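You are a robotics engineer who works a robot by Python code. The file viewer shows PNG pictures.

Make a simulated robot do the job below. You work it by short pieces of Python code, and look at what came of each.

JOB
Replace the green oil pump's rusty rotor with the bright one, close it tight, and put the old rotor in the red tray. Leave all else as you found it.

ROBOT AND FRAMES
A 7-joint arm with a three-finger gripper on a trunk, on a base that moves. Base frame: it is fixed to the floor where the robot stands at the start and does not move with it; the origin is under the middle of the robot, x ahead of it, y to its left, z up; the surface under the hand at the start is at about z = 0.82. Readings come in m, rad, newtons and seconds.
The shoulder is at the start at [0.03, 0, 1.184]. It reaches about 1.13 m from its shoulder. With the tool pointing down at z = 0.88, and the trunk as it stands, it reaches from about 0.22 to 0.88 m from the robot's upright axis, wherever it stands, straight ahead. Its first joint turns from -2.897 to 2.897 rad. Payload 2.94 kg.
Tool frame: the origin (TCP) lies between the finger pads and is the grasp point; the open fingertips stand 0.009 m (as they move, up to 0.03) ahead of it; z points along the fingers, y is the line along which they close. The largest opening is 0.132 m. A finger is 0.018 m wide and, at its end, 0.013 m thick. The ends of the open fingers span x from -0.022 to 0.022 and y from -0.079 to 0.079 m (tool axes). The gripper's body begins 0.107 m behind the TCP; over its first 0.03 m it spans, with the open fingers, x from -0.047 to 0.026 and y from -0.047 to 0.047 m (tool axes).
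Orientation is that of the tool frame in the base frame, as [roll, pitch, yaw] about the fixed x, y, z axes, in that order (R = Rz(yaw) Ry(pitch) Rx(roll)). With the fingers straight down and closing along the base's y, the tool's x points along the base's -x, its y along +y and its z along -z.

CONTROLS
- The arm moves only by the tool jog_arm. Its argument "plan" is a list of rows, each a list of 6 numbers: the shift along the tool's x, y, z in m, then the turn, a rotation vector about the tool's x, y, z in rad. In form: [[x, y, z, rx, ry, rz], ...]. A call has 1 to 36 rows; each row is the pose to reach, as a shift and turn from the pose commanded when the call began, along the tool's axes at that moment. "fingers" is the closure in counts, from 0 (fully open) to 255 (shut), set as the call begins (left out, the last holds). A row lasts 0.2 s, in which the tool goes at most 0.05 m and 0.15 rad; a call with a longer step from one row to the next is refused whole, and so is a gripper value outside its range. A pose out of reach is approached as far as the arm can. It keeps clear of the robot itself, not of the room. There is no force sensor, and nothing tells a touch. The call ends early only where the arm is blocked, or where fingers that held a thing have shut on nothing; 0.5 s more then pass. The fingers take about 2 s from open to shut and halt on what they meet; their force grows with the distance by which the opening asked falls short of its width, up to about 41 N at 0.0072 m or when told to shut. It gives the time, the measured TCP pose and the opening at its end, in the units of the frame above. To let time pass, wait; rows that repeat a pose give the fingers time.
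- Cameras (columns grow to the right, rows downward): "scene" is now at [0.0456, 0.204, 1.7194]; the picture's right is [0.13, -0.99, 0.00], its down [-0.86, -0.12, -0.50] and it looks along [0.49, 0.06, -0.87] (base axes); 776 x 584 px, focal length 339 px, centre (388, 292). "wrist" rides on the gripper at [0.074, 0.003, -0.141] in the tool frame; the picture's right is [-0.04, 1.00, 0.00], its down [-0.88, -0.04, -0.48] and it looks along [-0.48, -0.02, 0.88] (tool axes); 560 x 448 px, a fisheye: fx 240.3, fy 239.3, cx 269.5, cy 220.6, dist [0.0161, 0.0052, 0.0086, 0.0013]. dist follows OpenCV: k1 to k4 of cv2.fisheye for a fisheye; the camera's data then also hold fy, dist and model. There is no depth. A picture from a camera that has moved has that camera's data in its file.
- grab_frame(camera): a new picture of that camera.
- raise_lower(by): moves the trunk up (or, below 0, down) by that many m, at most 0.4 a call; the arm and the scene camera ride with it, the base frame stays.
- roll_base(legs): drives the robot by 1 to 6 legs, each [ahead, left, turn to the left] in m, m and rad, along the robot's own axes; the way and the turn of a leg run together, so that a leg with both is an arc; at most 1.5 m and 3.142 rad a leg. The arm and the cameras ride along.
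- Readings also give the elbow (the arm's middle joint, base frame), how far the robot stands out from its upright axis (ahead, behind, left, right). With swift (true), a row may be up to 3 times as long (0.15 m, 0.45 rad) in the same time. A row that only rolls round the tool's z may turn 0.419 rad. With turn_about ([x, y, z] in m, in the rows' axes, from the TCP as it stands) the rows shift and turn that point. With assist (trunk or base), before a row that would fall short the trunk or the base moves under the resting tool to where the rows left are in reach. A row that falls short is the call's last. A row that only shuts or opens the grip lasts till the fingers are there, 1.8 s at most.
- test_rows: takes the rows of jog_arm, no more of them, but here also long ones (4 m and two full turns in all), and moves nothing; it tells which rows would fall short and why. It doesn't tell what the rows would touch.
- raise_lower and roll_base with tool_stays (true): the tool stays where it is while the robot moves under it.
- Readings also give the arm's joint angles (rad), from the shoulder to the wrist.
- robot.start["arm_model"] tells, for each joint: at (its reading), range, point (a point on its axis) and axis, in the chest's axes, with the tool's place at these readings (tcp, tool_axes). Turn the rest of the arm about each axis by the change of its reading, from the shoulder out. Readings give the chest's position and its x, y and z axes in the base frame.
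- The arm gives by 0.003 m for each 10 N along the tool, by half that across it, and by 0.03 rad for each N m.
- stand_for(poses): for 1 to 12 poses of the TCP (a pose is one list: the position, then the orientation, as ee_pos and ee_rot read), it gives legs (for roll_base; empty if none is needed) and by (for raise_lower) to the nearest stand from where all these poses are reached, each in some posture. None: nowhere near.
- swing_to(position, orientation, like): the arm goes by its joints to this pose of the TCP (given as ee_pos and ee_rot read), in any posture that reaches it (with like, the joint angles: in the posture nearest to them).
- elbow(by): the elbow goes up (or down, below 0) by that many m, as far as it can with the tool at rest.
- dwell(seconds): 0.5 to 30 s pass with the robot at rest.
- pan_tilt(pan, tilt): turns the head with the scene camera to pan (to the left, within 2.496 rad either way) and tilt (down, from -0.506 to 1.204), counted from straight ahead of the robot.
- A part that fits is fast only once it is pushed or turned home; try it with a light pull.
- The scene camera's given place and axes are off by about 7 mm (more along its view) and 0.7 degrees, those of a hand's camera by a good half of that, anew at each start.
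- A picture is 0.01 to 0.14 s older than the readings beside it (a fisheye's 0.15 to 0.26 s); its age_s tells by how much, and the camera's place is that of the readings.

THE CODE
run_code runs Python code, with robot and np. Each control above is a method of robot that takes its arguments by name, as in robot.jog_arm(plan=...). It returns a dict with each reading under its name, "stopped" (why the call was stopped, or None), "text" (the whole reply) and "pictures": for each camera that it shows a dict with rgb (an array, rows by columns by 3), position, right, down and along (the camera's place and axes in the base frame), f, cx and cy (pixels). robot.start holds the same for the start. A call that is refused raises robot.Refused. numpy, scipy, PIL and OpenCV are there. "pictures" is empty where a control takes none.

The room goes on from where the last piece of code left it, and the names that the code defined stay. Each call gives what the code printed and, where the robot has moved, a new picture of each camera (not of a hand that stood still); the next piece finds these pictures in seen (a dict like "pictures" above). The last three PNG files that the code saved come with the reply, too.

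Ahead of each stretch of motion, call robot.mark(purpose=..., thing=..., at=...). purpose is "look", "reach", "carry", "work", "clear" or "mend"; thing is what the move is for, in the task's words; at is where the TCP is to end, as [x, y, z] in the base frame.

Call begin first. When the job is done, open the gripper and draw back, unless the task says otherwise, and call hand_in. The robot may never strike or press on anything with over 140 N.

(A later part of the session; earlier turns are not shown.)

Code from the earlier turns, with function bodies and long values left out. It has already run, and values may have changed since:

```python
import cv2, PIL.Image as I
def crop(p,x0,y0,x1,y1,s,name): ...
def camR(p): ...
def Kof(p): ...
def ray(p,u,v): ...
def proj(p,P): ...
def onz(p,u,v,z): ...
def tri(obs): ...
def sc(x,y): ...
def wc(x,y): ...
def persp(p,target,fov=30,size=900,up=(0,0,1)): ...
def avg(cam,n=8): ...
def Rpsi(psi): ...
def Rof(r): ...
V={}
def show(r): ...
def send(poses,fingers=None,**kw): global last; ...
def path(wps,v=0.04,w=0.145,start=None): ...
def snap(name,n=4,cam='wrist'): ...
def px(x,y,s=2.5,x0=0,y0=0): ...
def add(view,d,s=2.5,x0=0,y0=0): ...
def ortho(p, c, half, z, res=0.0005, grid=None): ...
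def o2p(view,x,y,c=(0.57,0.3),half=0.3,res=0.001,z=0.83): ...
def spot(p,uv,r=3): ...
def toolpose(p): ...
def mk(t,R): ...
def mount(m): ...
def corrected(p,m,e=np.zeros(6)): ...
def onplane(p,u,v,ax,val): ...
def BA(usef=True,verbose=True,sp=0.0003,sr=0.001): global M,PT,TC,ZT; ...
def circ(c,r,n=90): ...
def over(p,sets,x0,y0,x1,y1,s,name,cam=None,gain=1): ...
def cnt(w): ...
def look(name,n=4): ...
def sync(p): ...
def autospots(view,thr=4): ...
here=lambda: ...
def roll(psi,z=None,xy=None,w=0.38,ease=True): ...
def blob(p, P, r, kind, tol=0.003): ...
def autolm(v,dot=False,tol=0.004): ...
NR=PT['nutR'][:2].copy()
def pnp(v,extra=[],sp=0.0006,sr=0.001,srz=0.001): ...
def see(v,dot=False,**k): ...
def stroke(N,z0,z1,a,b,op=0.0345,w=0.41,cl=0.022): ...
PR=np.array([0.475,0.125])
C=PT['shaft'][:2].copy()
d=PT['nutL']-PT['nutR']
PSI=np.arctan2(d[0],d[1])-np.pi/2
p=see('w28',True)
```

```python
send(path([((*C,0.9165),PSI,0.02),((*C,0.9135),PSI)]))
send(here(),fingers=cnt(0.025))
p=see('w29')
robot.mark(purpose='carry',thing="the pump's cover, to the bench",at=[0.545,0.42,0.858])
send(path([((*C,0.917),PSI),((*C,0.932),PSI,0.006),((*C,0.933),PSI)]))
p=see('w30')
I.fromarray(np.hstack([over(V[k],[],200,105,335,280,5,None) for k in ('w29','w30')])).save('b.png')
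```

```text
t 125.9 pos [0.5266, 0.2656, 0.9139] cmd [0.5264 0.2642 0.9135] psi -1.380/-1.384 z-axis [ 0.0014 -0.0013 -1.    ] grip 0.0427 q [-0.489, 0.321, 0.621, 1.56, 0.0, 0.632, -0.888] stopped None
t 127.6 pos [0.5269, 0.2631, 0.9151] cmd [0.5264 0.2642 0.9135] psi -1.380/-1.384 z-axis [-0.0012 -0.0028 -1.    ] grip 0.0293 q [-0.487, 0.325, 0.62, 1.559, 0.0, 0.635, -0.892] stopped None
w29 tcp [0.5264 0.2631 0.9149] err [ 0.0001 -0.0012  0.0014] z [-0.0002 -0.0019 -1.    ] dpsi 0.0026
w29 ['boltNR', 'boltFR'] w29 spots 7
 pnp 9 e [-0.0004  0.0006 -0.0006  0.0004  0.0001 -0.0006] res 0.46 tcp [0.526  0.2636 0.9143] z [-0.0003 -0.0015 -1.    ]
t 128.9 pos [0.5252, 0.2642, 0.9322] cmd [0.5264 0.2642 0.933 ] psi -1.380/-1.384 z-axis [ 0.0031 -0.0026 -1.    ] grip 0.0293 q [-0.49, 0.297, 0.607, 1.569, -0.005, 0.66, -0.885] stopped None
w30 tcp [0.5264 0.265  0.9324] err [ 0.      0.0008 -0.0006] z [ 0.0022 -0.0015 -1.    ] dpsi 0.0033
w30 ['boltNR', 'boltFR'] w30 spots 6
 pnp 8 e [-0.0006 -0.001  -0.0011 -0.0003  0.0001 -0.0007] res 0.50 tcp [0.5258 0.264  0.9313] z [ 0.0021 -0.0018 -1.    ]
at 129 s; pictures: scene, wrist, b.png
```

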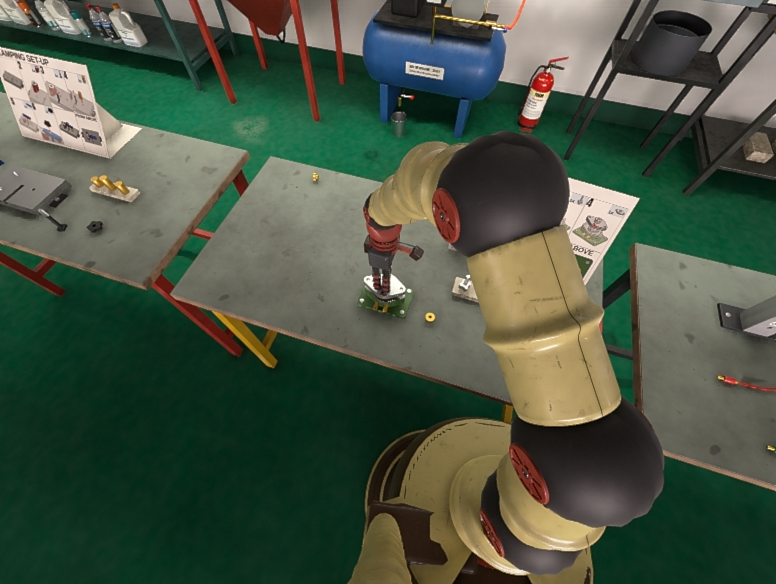

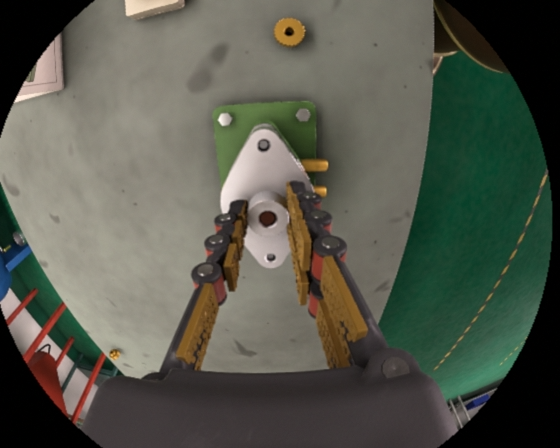

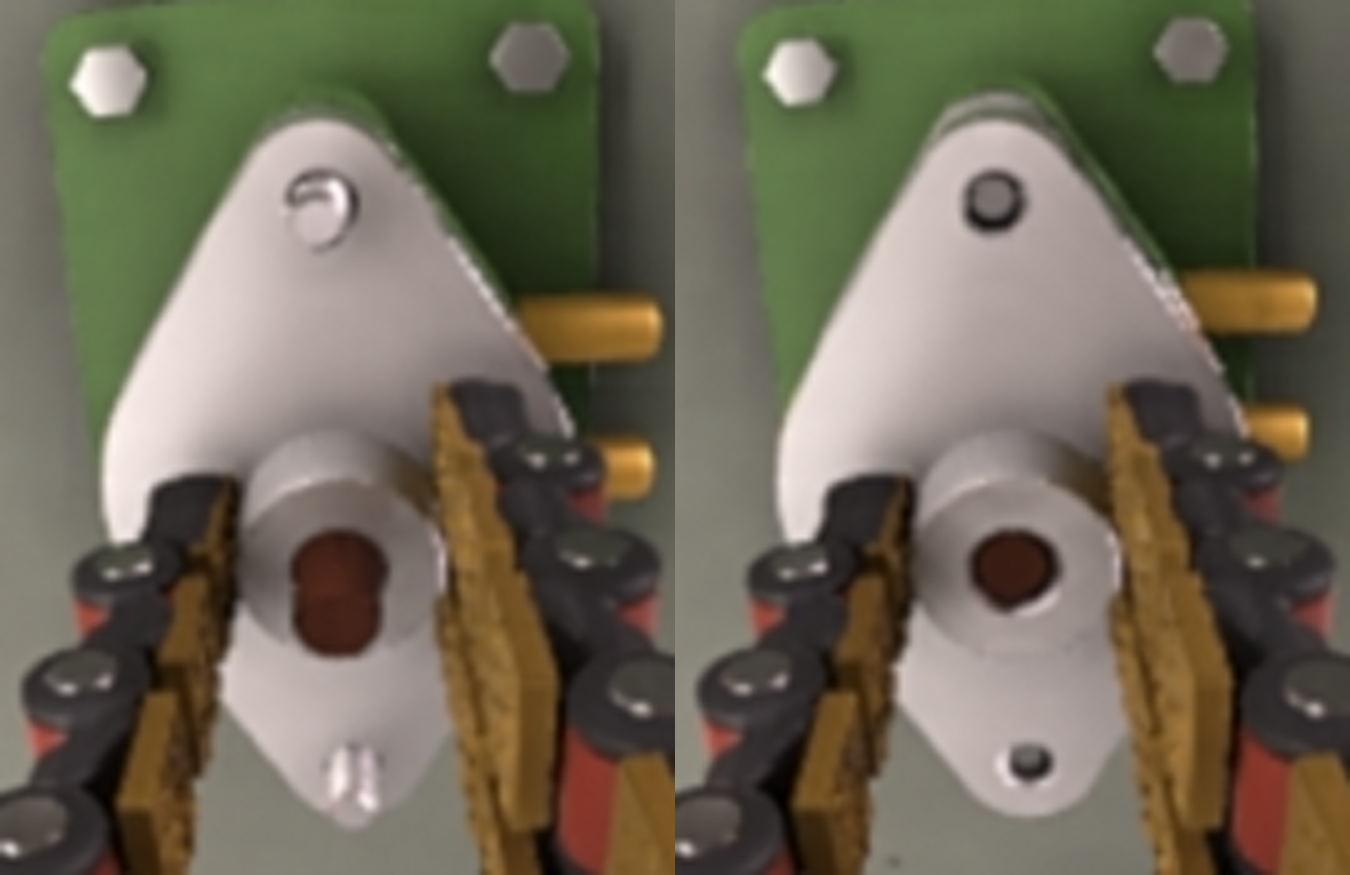

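```python
send(path([((*C,0.966),PSI,0.009),((*C,0.967),PSI)]))
p=see('w31')
s=snap('s31',4,'scene')
I.fromarray(np.hstack([over(V[k],[],200,105,335,280,5,None) for k in ('w30','w31')])).save('b.png')
crop(s,345,245,425,330,10,'a.png')
```

```text
t 130.4 pos [0.5265, 0.2646, 0.9662] cmd [0.5264 0.2642 0.967 ] psi -1.380/-1.384 z-axis [-0.0027 -0.0005 -1.    ] grip 0.0293 q [-0.489, 0.255, 0.579, 1.58, -0.002, 0.724, -0.89] stopped None
w31 tcp [0.5256 0.264  0.9669] err [-0.0008 -0.0002 -0.0001] z [-0.0029 -0.0015 -1.    ] dpsi 0.0031
w31 ['boltNR', 'boltFR'] w31 spots 6
 pnp 8 e [-0.0008  0.0001  0.      0.0003  0.     -0.0002] res 0.43 tcp [0.5248 0.2641 0.967 ] z [-0.0029 -0.0012 -1.    ]
at 130 s; pictures: scene, wrist, b.png, a.png
```

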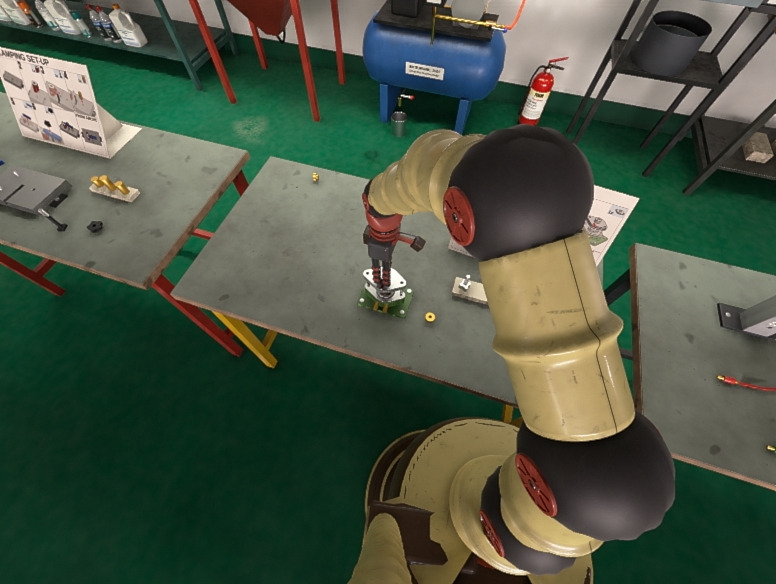

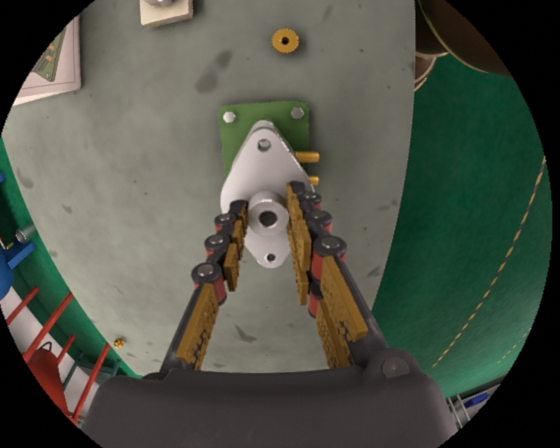

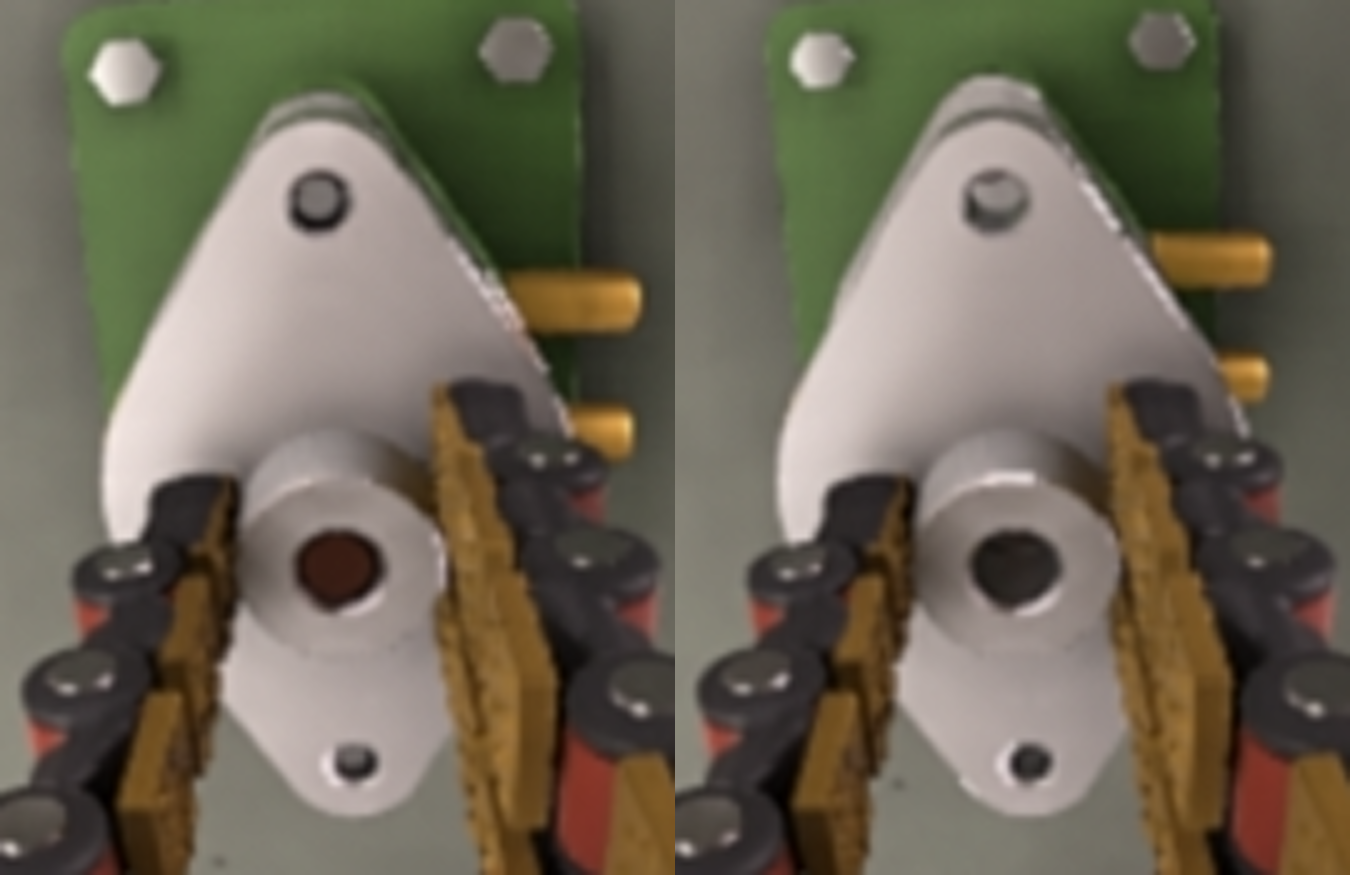

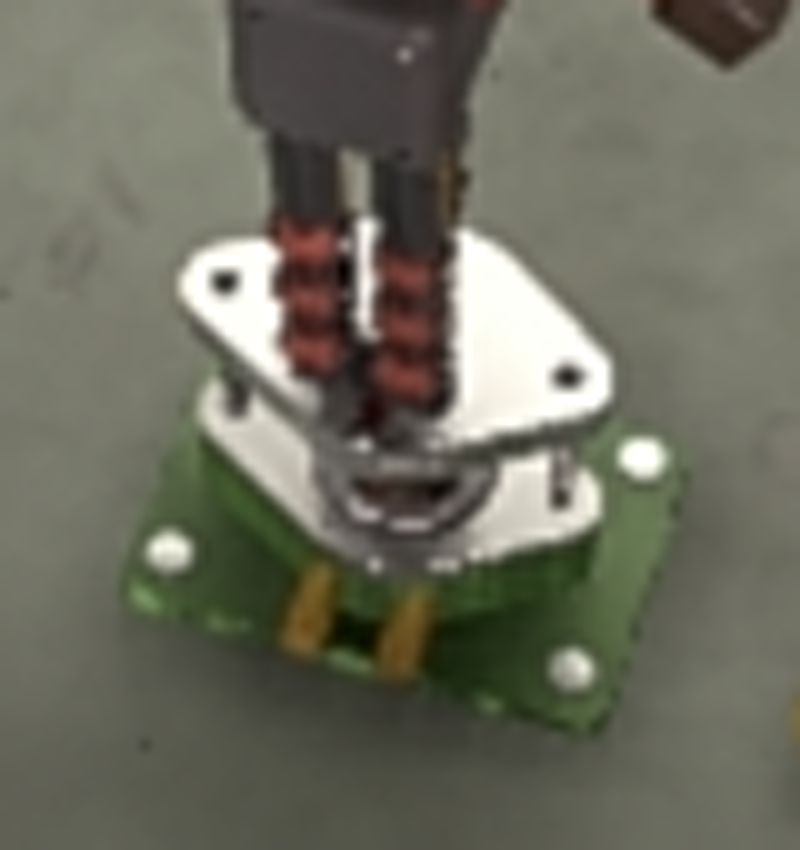

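```python
E=onz(V['w29'],*px(318,120,5,200,105),0.880);print('end',E,np.linalg.norm(E[:2]-C))
for z in (0.856,0.86,0.864,0.868,0.872): print(z,np.linalg.norm(onz(V['w31'],*px(992-675,76,5,200,105),z)[:2]-C),np.linalg.norm(onz(V['w30'],*px(318,92,5,200,105),z)[:2]-C))
p=V['w27'];Q=onz(p,*px(350,612,6,45,165),0.880);print(Q)
over(p,[[[*Q[:2],z]] for z in (0.88,0.87,0.86,0.85,0.84,0.83)],45,165,225,345,6,'a.png')
```

```text
end [0.5146 0.2041 0.88  ] 0.06130675318600307
0.856 0.0609682774049183 0.06094905379781745
0.86 0.0613006166616183 0.061335387416548044
0.864 0.06163310254525239 0.06172194626901636
0.868 0.06196573269557818 0.06210872614972197
0.872 0.06229850480174797 0.0624957229548989
[0.5349 0.2171 0.88  ]
at 130 s; pictures: a.png
```

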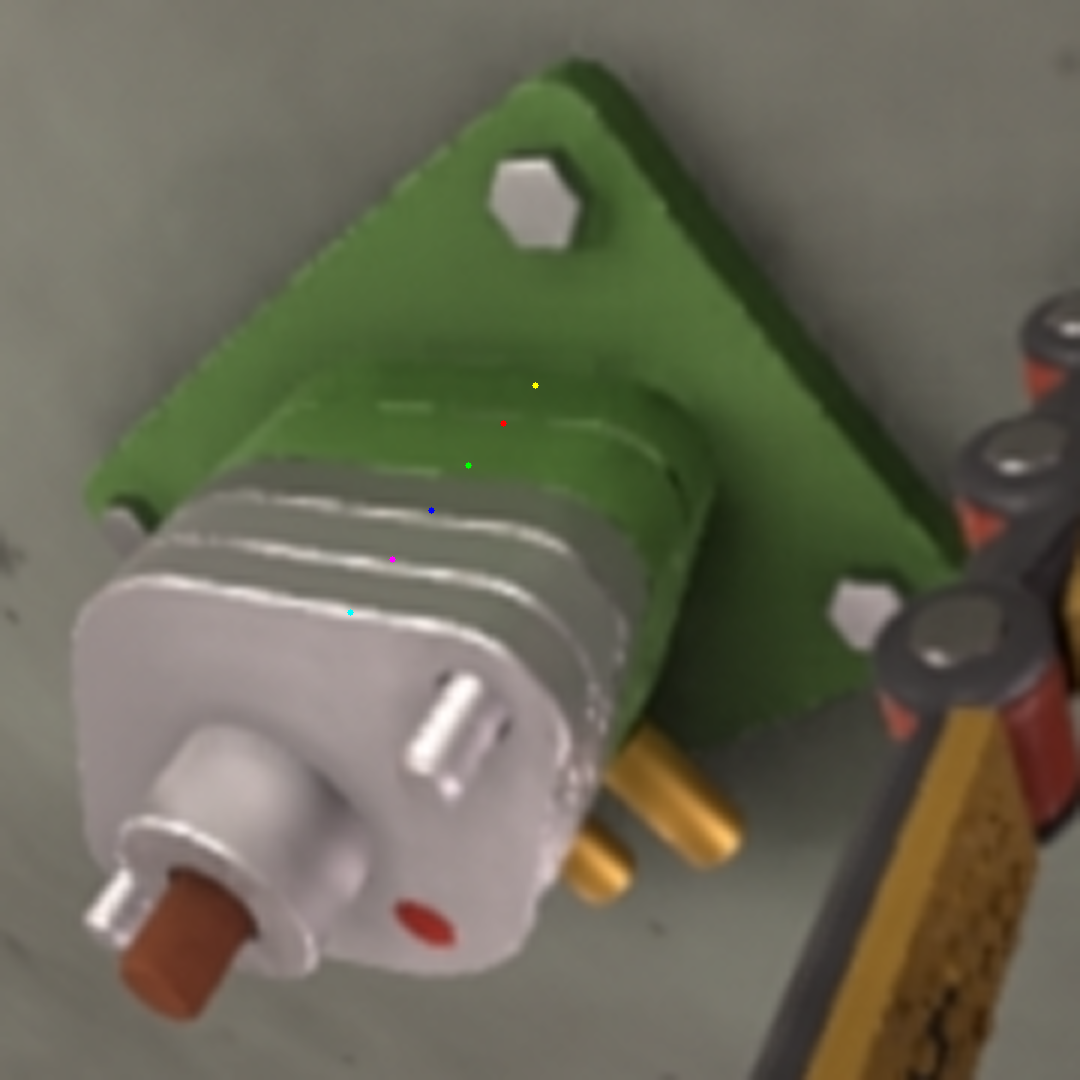

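```python
PC=np.array([0.555,0.435])
robot.mark(purpose='carry',thing="the pump's cover, to the bench",at=[*PC,0.87])
send(path([((*C,0.981),PSI),((0.530,0.285,0.986),PSI),((0.545,0.375,0.982),PSI),((0.552,0.417,0.95),PSI),((*PC,0.91),PSI),((*PC,0.879),PSI),((*PC,0.8695),PSI,0.005)]))
p=see('w32')
crop(p,160,0,380,280,4,'a.png')
```

```text
t 133.2 pos [0.5559, 0.435, 0.8684] cmd [0.555  0.435  0.8695] psi -1.380/-1.384 z-axis [-0.0008 -0.0009 -1.    ] grip 0.0293 q [-0.693, 0.656, 0.506, 1.211, -0.002, 0.764, -0.686] stopped None
w32 tcp [0.5545 0.4364 0.8685] err [-0.0005  0.0014 -0.001 ] z [-0.0008 -0.0026 -1.    ] dpsi 0.0031
w32 ['boltNL', 'boltFL'] w32 spots 5
 pnp 7 e [ 0.0003 -0.0005  0.002   0.0003  0.0001 -0.001 ] res 0.50 tcp [0.5548 0.4358 0.8705] z [-0.0009 -0.0023 -1.    ]
at 133 s; pictures: scene, wrist, a.png
```

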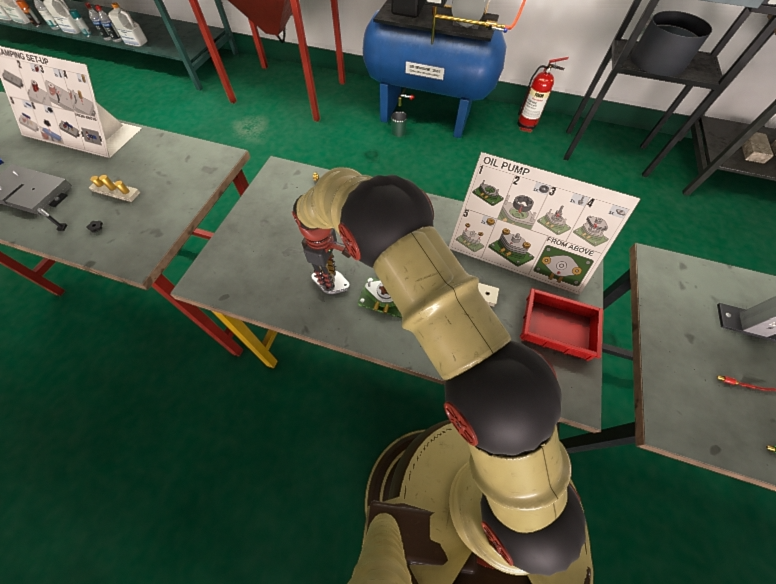

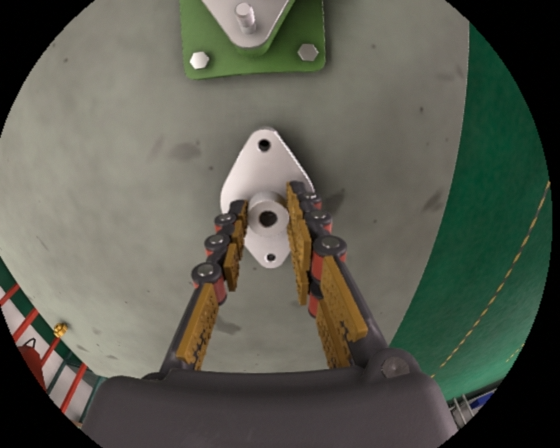

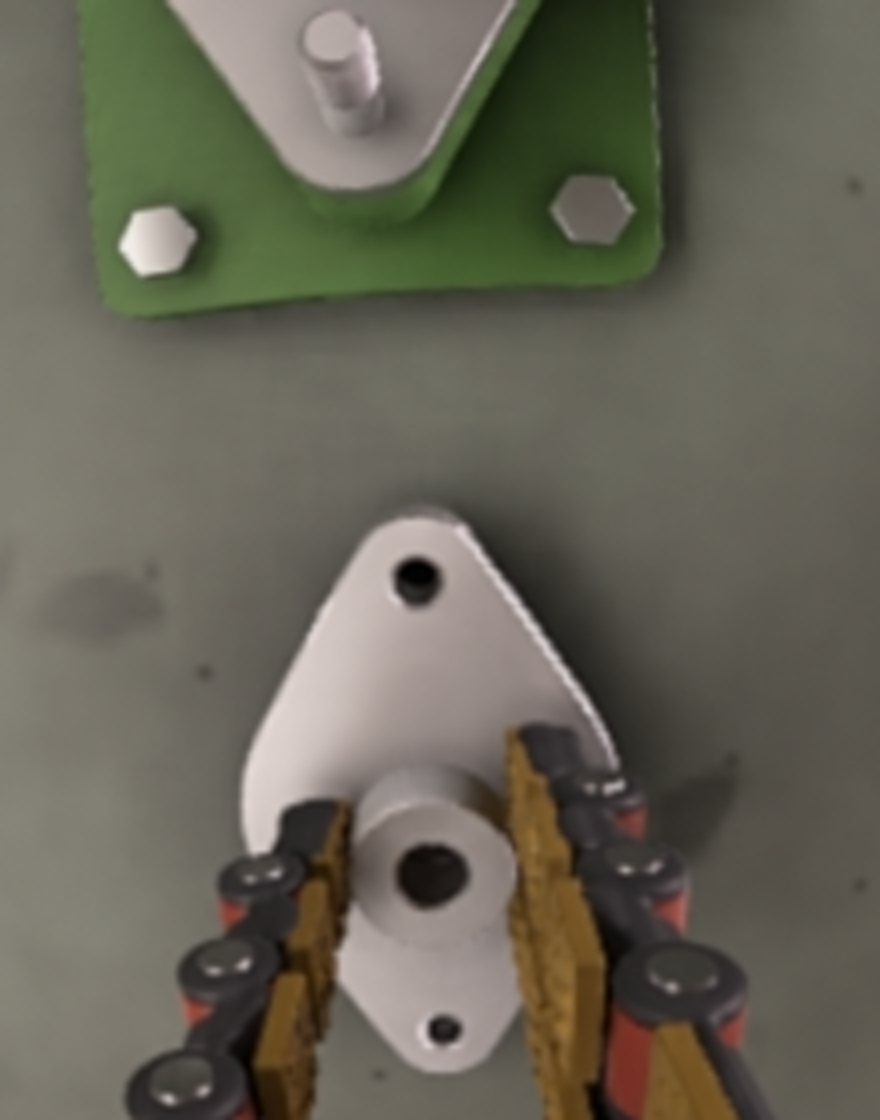

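```python
send(path([((*PC,0.867),PSI)]))
p=see('w33')
s=snap('s33',4,'scene')
crop(s,440,140,650,370,5,'a.png')
```

```text
t 133.6 pos [0.5563, 0.4349, 0.8682] cmd [0.555 0.435 0.867] psi -1.380/-1.384 z-axis [-0.0027 -0.0005 -1.    ] grip 0.0293 q [-0.691, 0.66, 0.506, 1.208, 0.002, 0.764, -0.688] stopped None
w33 tcp [0.5547 0.4362 0.8684] err [-0.0003  0.0012  0.0014] z [-0.0012 -0.0012 -1.    ] dpsi 0.0032
w33 ['boltNL', 'boltFL'] w33 spots 5
 pnp 7 e [ 0.0004 -0.      0.001   0.     -0.0001 -0.0005] res 0.52 tcp [0.5551 0.4361 0.8694] z [-0.0012 -0.0012 -1.    ]
at 134 s; pictures: scene, wrist, a.png
```

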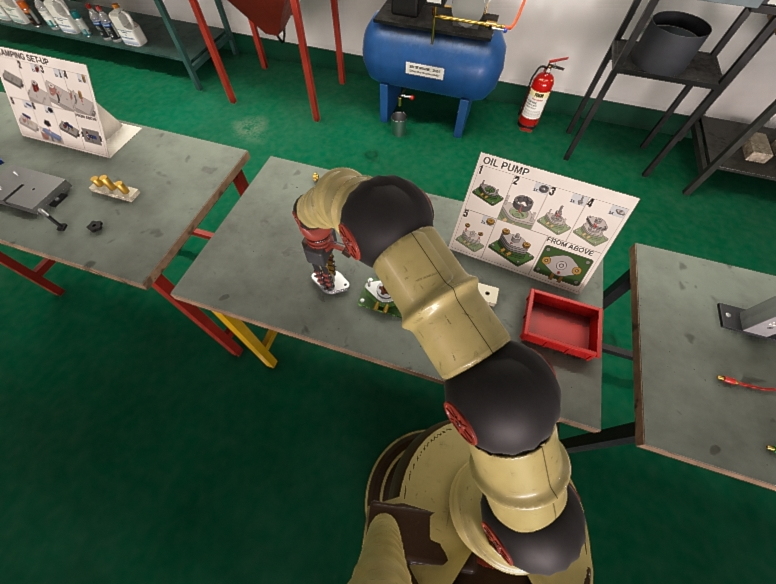

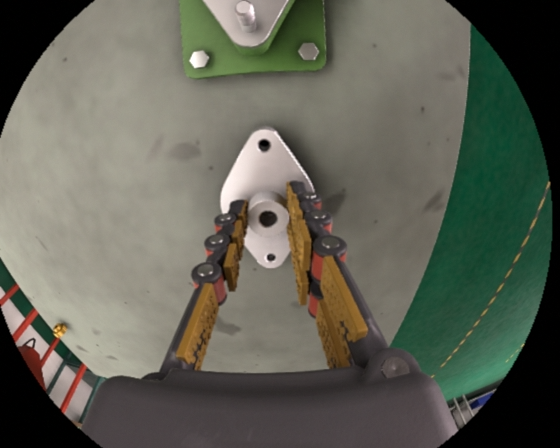

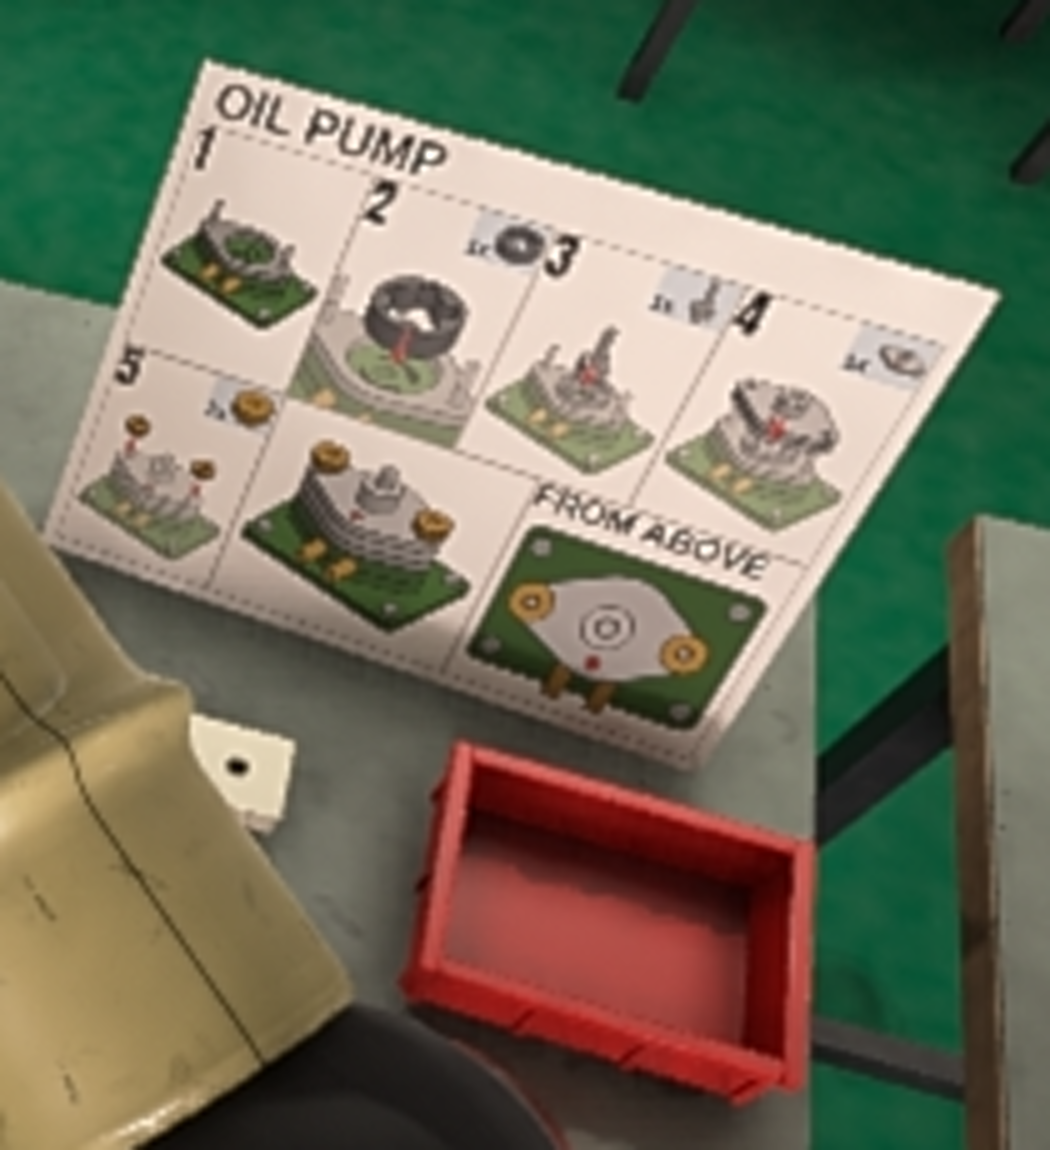

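```python
robot.mark(purpose='clear',thing="the pump's cover",at=[*PC,0.9])
send([(np.array([*PC,0.8685]),PSI)],fingers=cnt(0.04))
robot.mark(purpose='reach',thing="the rusty rotor",at=[*C,0.915])
send(path([((*PC,0.90),PSI),((0.551,0.41,0.93),PSI),((0.545,0.375,0.952),PSI),((0.5413,0.346,0.956),PSI),((0.541,0.3445,0.956),PSI)],v=0.045))
p=see('w34')
I.fromarray(ortho(p,C,0.075,0.869,0.00015)).save('a.png')
```

```text
t 134.5 pos [0.556, 0.4358, 0.869] cmd [0.555  0.435  0.8685] psi -1.380/-1.384 z-axis [-0.0027 -0.0005 -1.    ] grip 0.0399 q [-0.691, 0.661, 0.506, 1.208, 0.0, 0.764, -0.689] stopped None
t 136.0 pos [0.5399, 0.345, 0.9535] cmd [0.541  0.3445 0.956 ] psi -1.380/-1.384 z-axis [-0.0027 -0.0005 -1.    ] grip 0.0392 q [-0.593, 0.391, 0.539, 1.431, 0.002, 0.778, -0.787] stopped None
w34 tcp [0.541  0.3455 0.9541] err [-0.      0.001  -0.0019] z [-0.0015 -0.0016 -1.    ] dpsi 0.0045
w34 ['boltNL', 'boltFL', 'boltNR', 'boltFR'] w34 spots 4
 pnp 8 e [-0.0011  0.0012  0.0013  0.0003  0.0004  0.0002] res 0.27 tcp [0.5398 0.3466 0.9553] z [-0.0018 -0.0013 -1.    ]
at 136 s; pictures: scene, wrist, a.png
```

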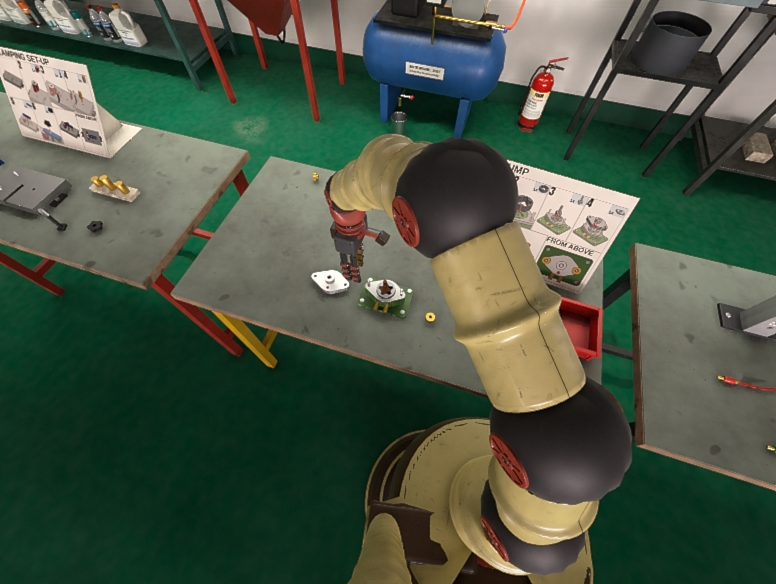

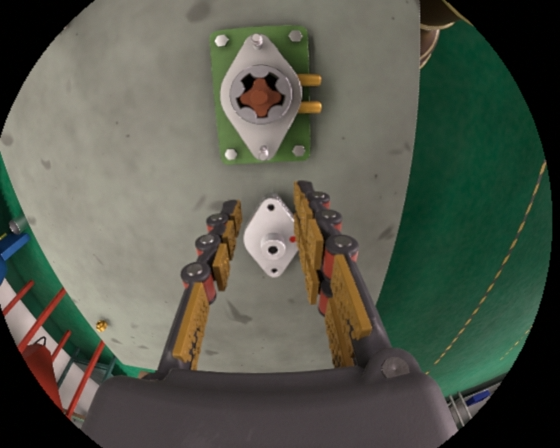

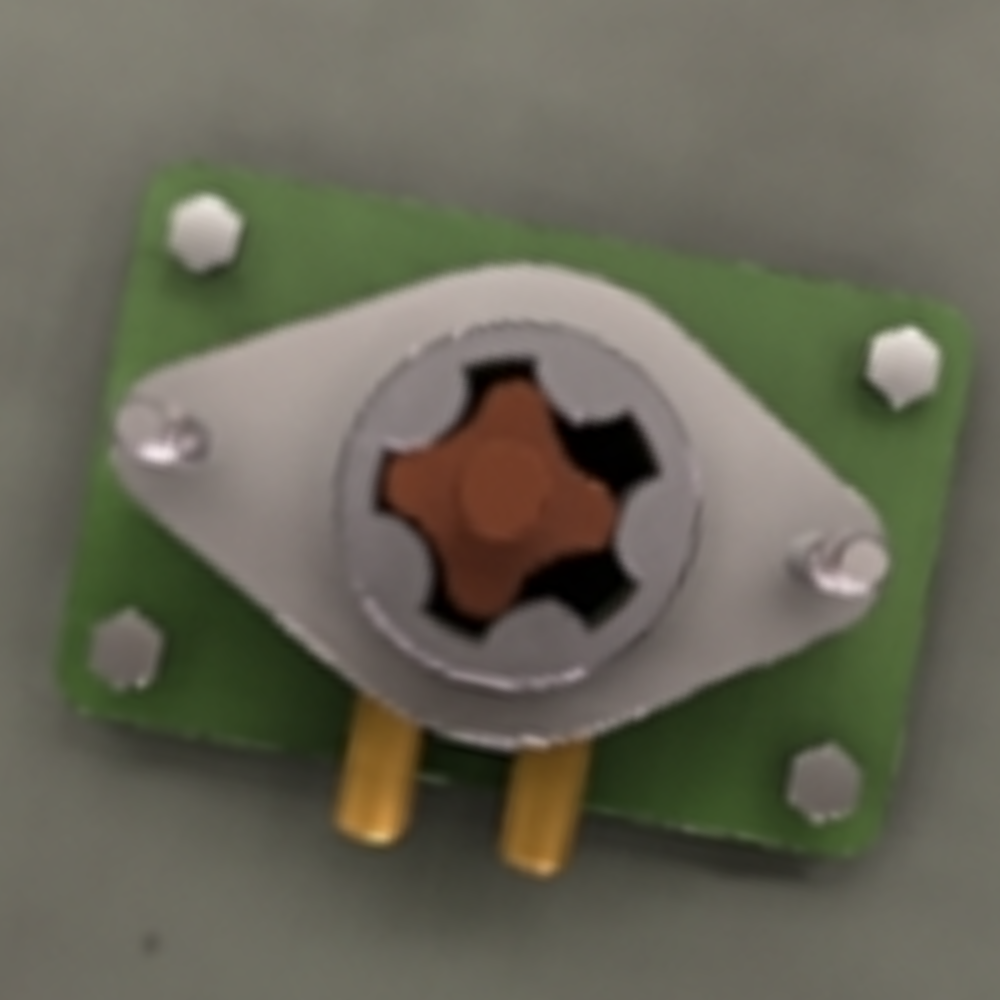

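```python
send(path([((0.528,0.275,0.958),PSI),((*C,0.948),PSI),((*C,0.914),PSI,0.018),((*C,0.912),PSI)]),fingers=cnt(0.03))
p=see('w35')
I.fromarray(np.hstack([ortho(V[k],C,0.04,0.869,0.00012) for k in('w34','w35')])).save('a.png')
over(p,[circ([*C,0.913],0.006,30),[*p['tcp'][:2],0.913]],205,140,335,270,7,'b.png')
```

```text
t 137.5 pos [0.5244, 0.2631, 0.9128] cmd [0.5264 0.2642 0.912 ] psi -1.380/-1.384 z-axis [-0.0049 -0.0011 -1.    ] grip 0.0294 q [-0.487, 0.325, 0.623, 1.557, 0.0, 0.635, -0.892] stopped None
w35 tcp [0.5264 0.2629 0.9115] err [ 0.     -0.0013 -0.0005] z [-0.0013 -0.0037 -1.    ] dpsi 0.0029
w35 ['boltNR', 'boltFR'] w35 spots 6
 pnp 8 e [-0.0011  0.0007  0.0007  0.0006  0.0009 -0.0004] res 0.55 tcp [0.5253 0.2636 0.9122] z [-0.0022 -0.0031 -1.    ]
at 138 s; pictures: scene, wrist, a.png, b.png
```

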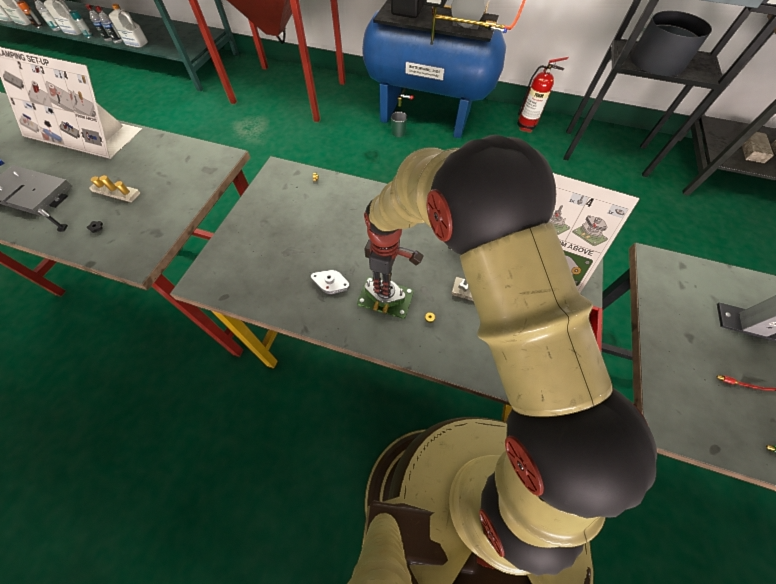

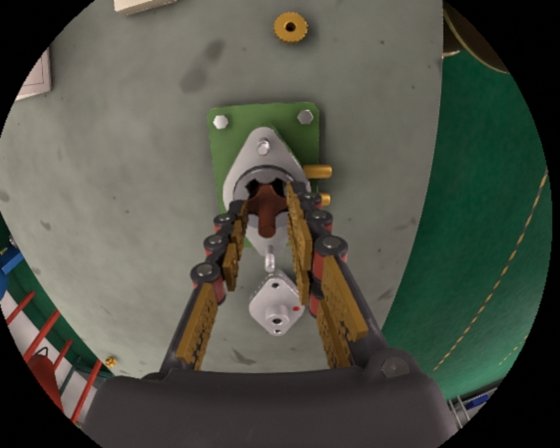

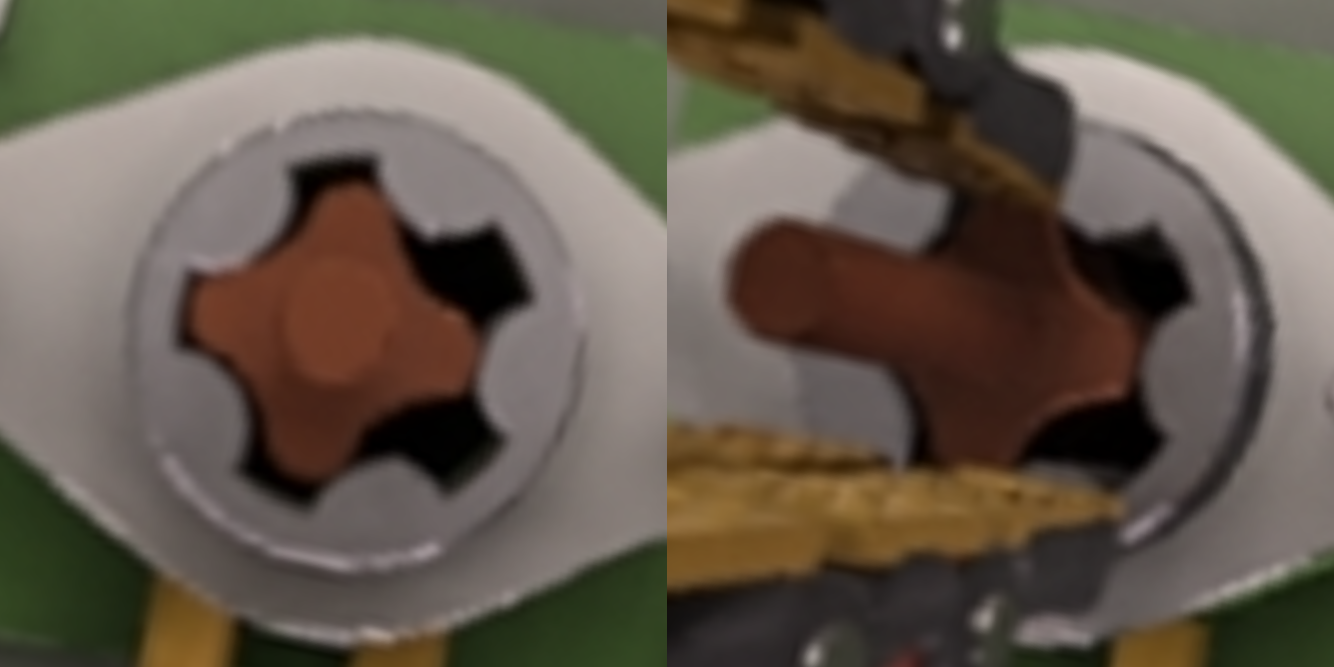

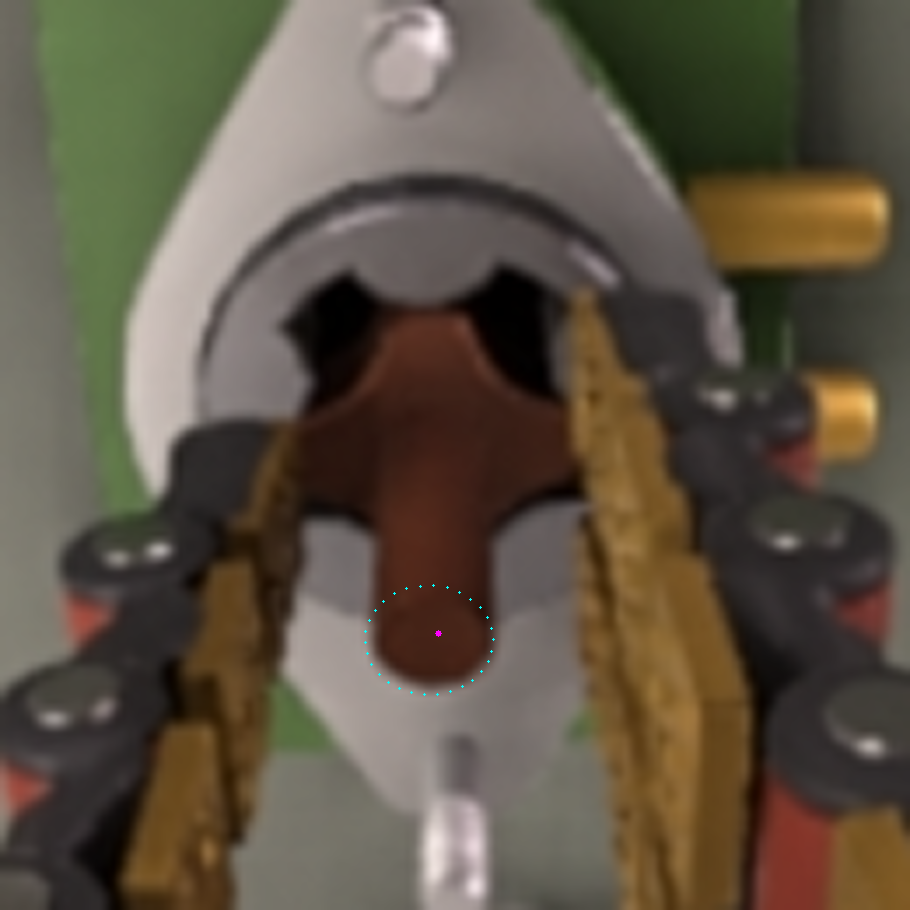

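```python
G=C+[0.0016,0]
send([(np.array([*G,0.912]),PSI)],fingers=cnt(0.0062))
p=see('w36')
over(p,[circ([*C,0.913],0.0055,30)],205,140,335,270,7,'b.png',gain=1.4)
for k,uv in {'a':(410,968),'b':(455,742),'c':(815,838),'d':(803,1088)}.items(): print(k,onz(V['s33'],*px(*uv,5,440,140),0.865))
crop(V['w0'],0,170,100,270,9,'a.png');crop(V['w25'],460,180,560,300,9,'c.png')
```

```text
t 138.3 pos [0.5274, 0.2641, 0.9128] cmd [0.528  0.2642 0.912 ] psi -1.380/-1.384 z-axis [-0.0049 -0.0011 -1.    ] grip 0.0104 q [-0.489, 0.328, 0.621, 1.552, 0.0, 0.639, -0.89] stopped None
w36 tcp [0.5263 0.2633 0.9117] err [-0.0017 -0.0009 -0.0003] z [-0.0035 -0.0044 -1.    ] dpsi 0.0026
w36 ['boltNR', 'boltFR'] w36 spots 5
 pnp 7 e [-0.0001  0.001   0.0008  0.0006  0.0001 -0.0004] res 0.56 tcp [0.5261 0.2643 0.9125] z [-0.0036 -0.0038 -1.    ]
a [ 0.4503 -0.1086  0.865 ]
b [ 0.5983 -0.1434  0.865 ]
c [ 0.5615 -0.3411  0.865 ]
d [ 0.4091 -0.3087  0.865 ]
at 138 s; pictures: scene, wrist, b.png, a.png, c.png
```

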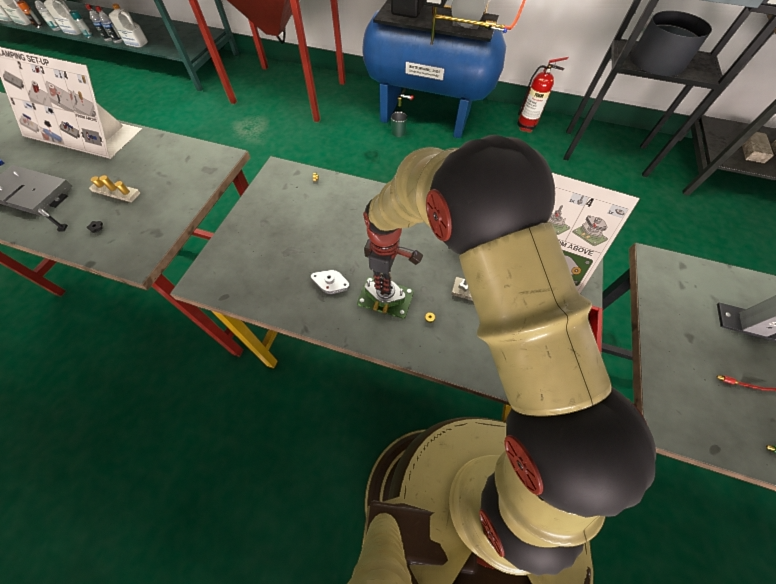

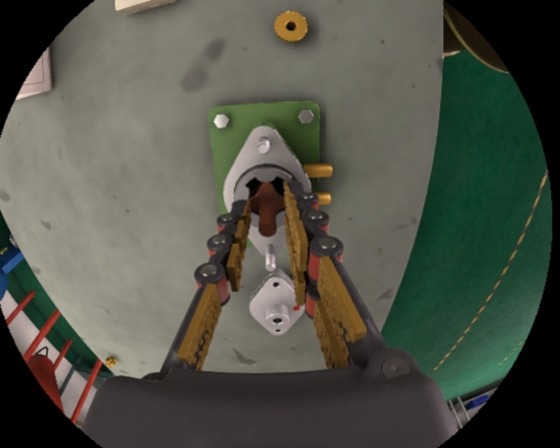

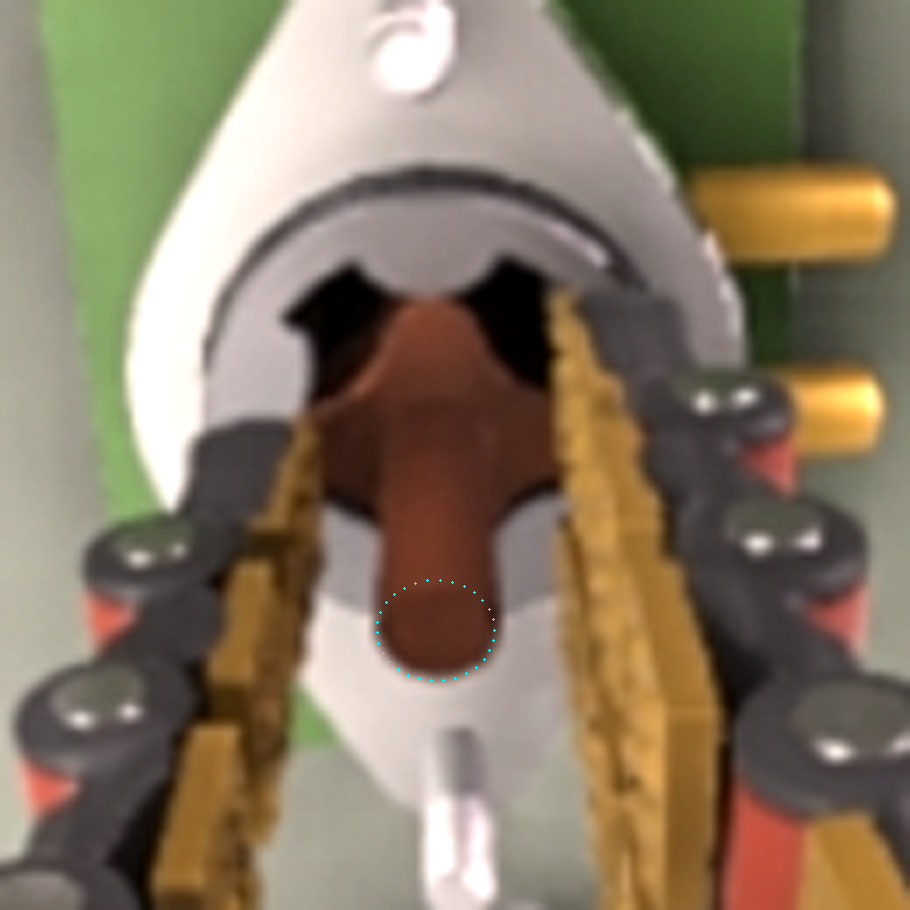

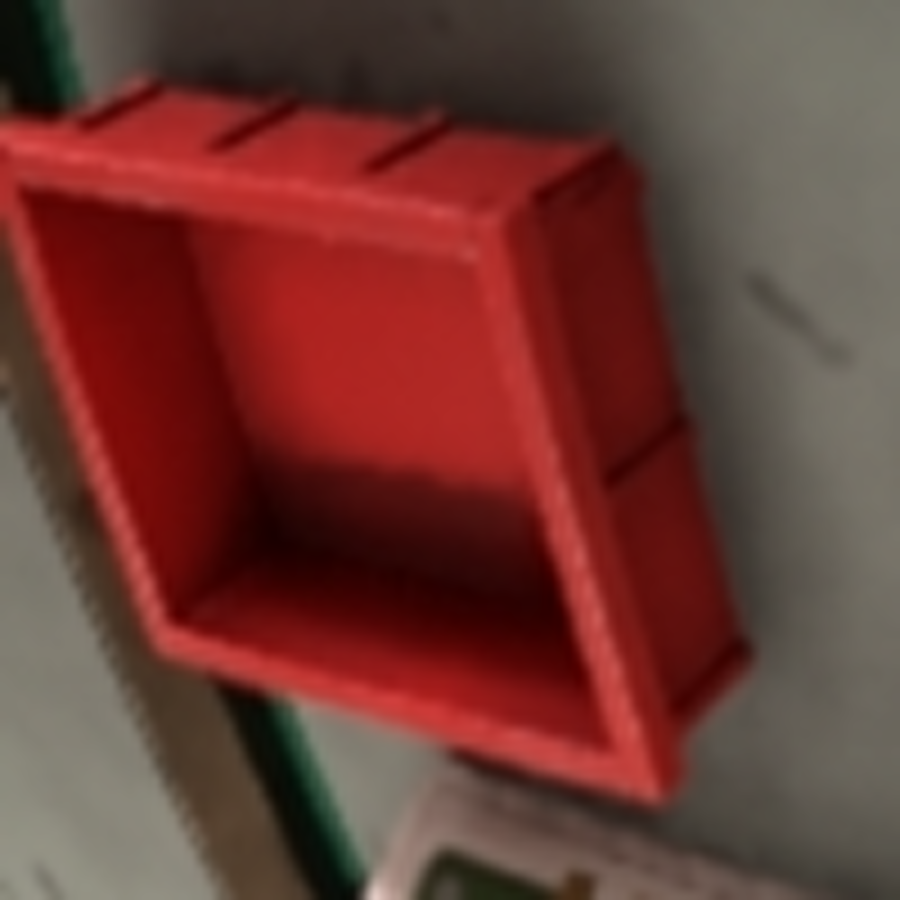

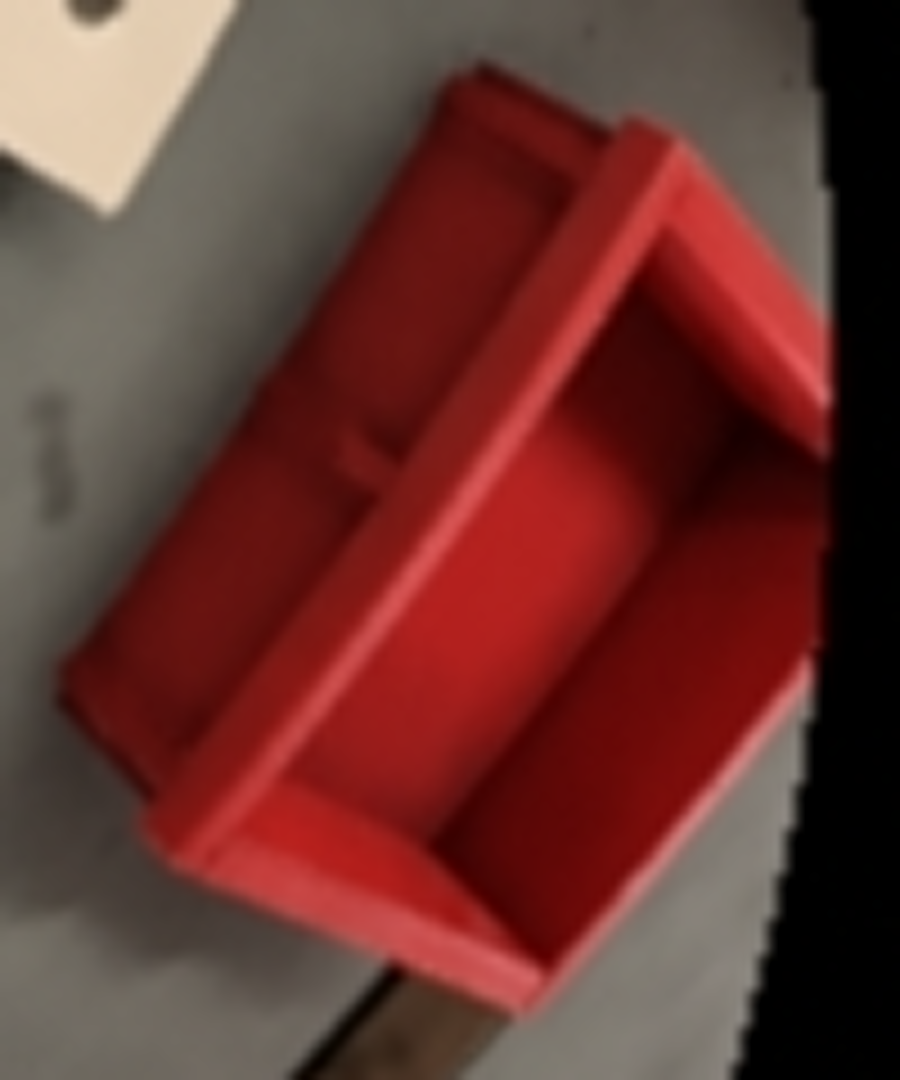

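```python
for a,b in [((497,210),(178,868)),((662,806),(676,140))]: print(tri([(V['w0'],*px(*a,9,0,170)),(V['w25'],*px(*b,9,460,180))]))
G=C+[0.001,0]
robot.mark(purpose='carry',thing="the rusty rotor, to the red tray",at=[0.5,-0.23,0.89])
send(path([((*G,0.913),PSI),((*G,0.923),PSI,0.005),((*G,0.9235),PSI)]))
p=see('w37')
over(p,[],205,140,335,270,7,'b.png',gain=1.4)
```

```text
(array([ 0.4398, -0.1297,  0.8663]), [array([-0.6,  0.5]), array([-0.8, -0.3])])
(array([ 0.587 , -0.1578,  0.8677]), [array([ 0.1, -0.1]), array([0.2, 0. ])])
t 139.3 pos [0.5262, 0.2646, 0.9244] cmd [0.5274 0.2642 0.9235] psi -1.380/-1.384 z-axis [ 0.0024 -0.0015 -1.    ] grip 0.0104 q [-0.49, 0.309, 0.616, 1.562, -0.007, 0.648, -0.883] stopped None
w37 tcp [0.5267 0.2647 0.9229] err [-0.0007  0.0005 -0.0006] z [ 0.0053 -0.0016 -1.    ] dpsi 0.0026
w37 ['boltNR', 'boltFR'] w37 spots 5
 pnp 7 e [-0.0006 -0.0008 -0.0006 -0.      0.0004 -0.0004] res 0.51 tcp [0.5261 0.2639 0.9223] z [ 0.005  -0.0016 -1.    ]
at 139 s; pictures: scene, wrist, b.png
```

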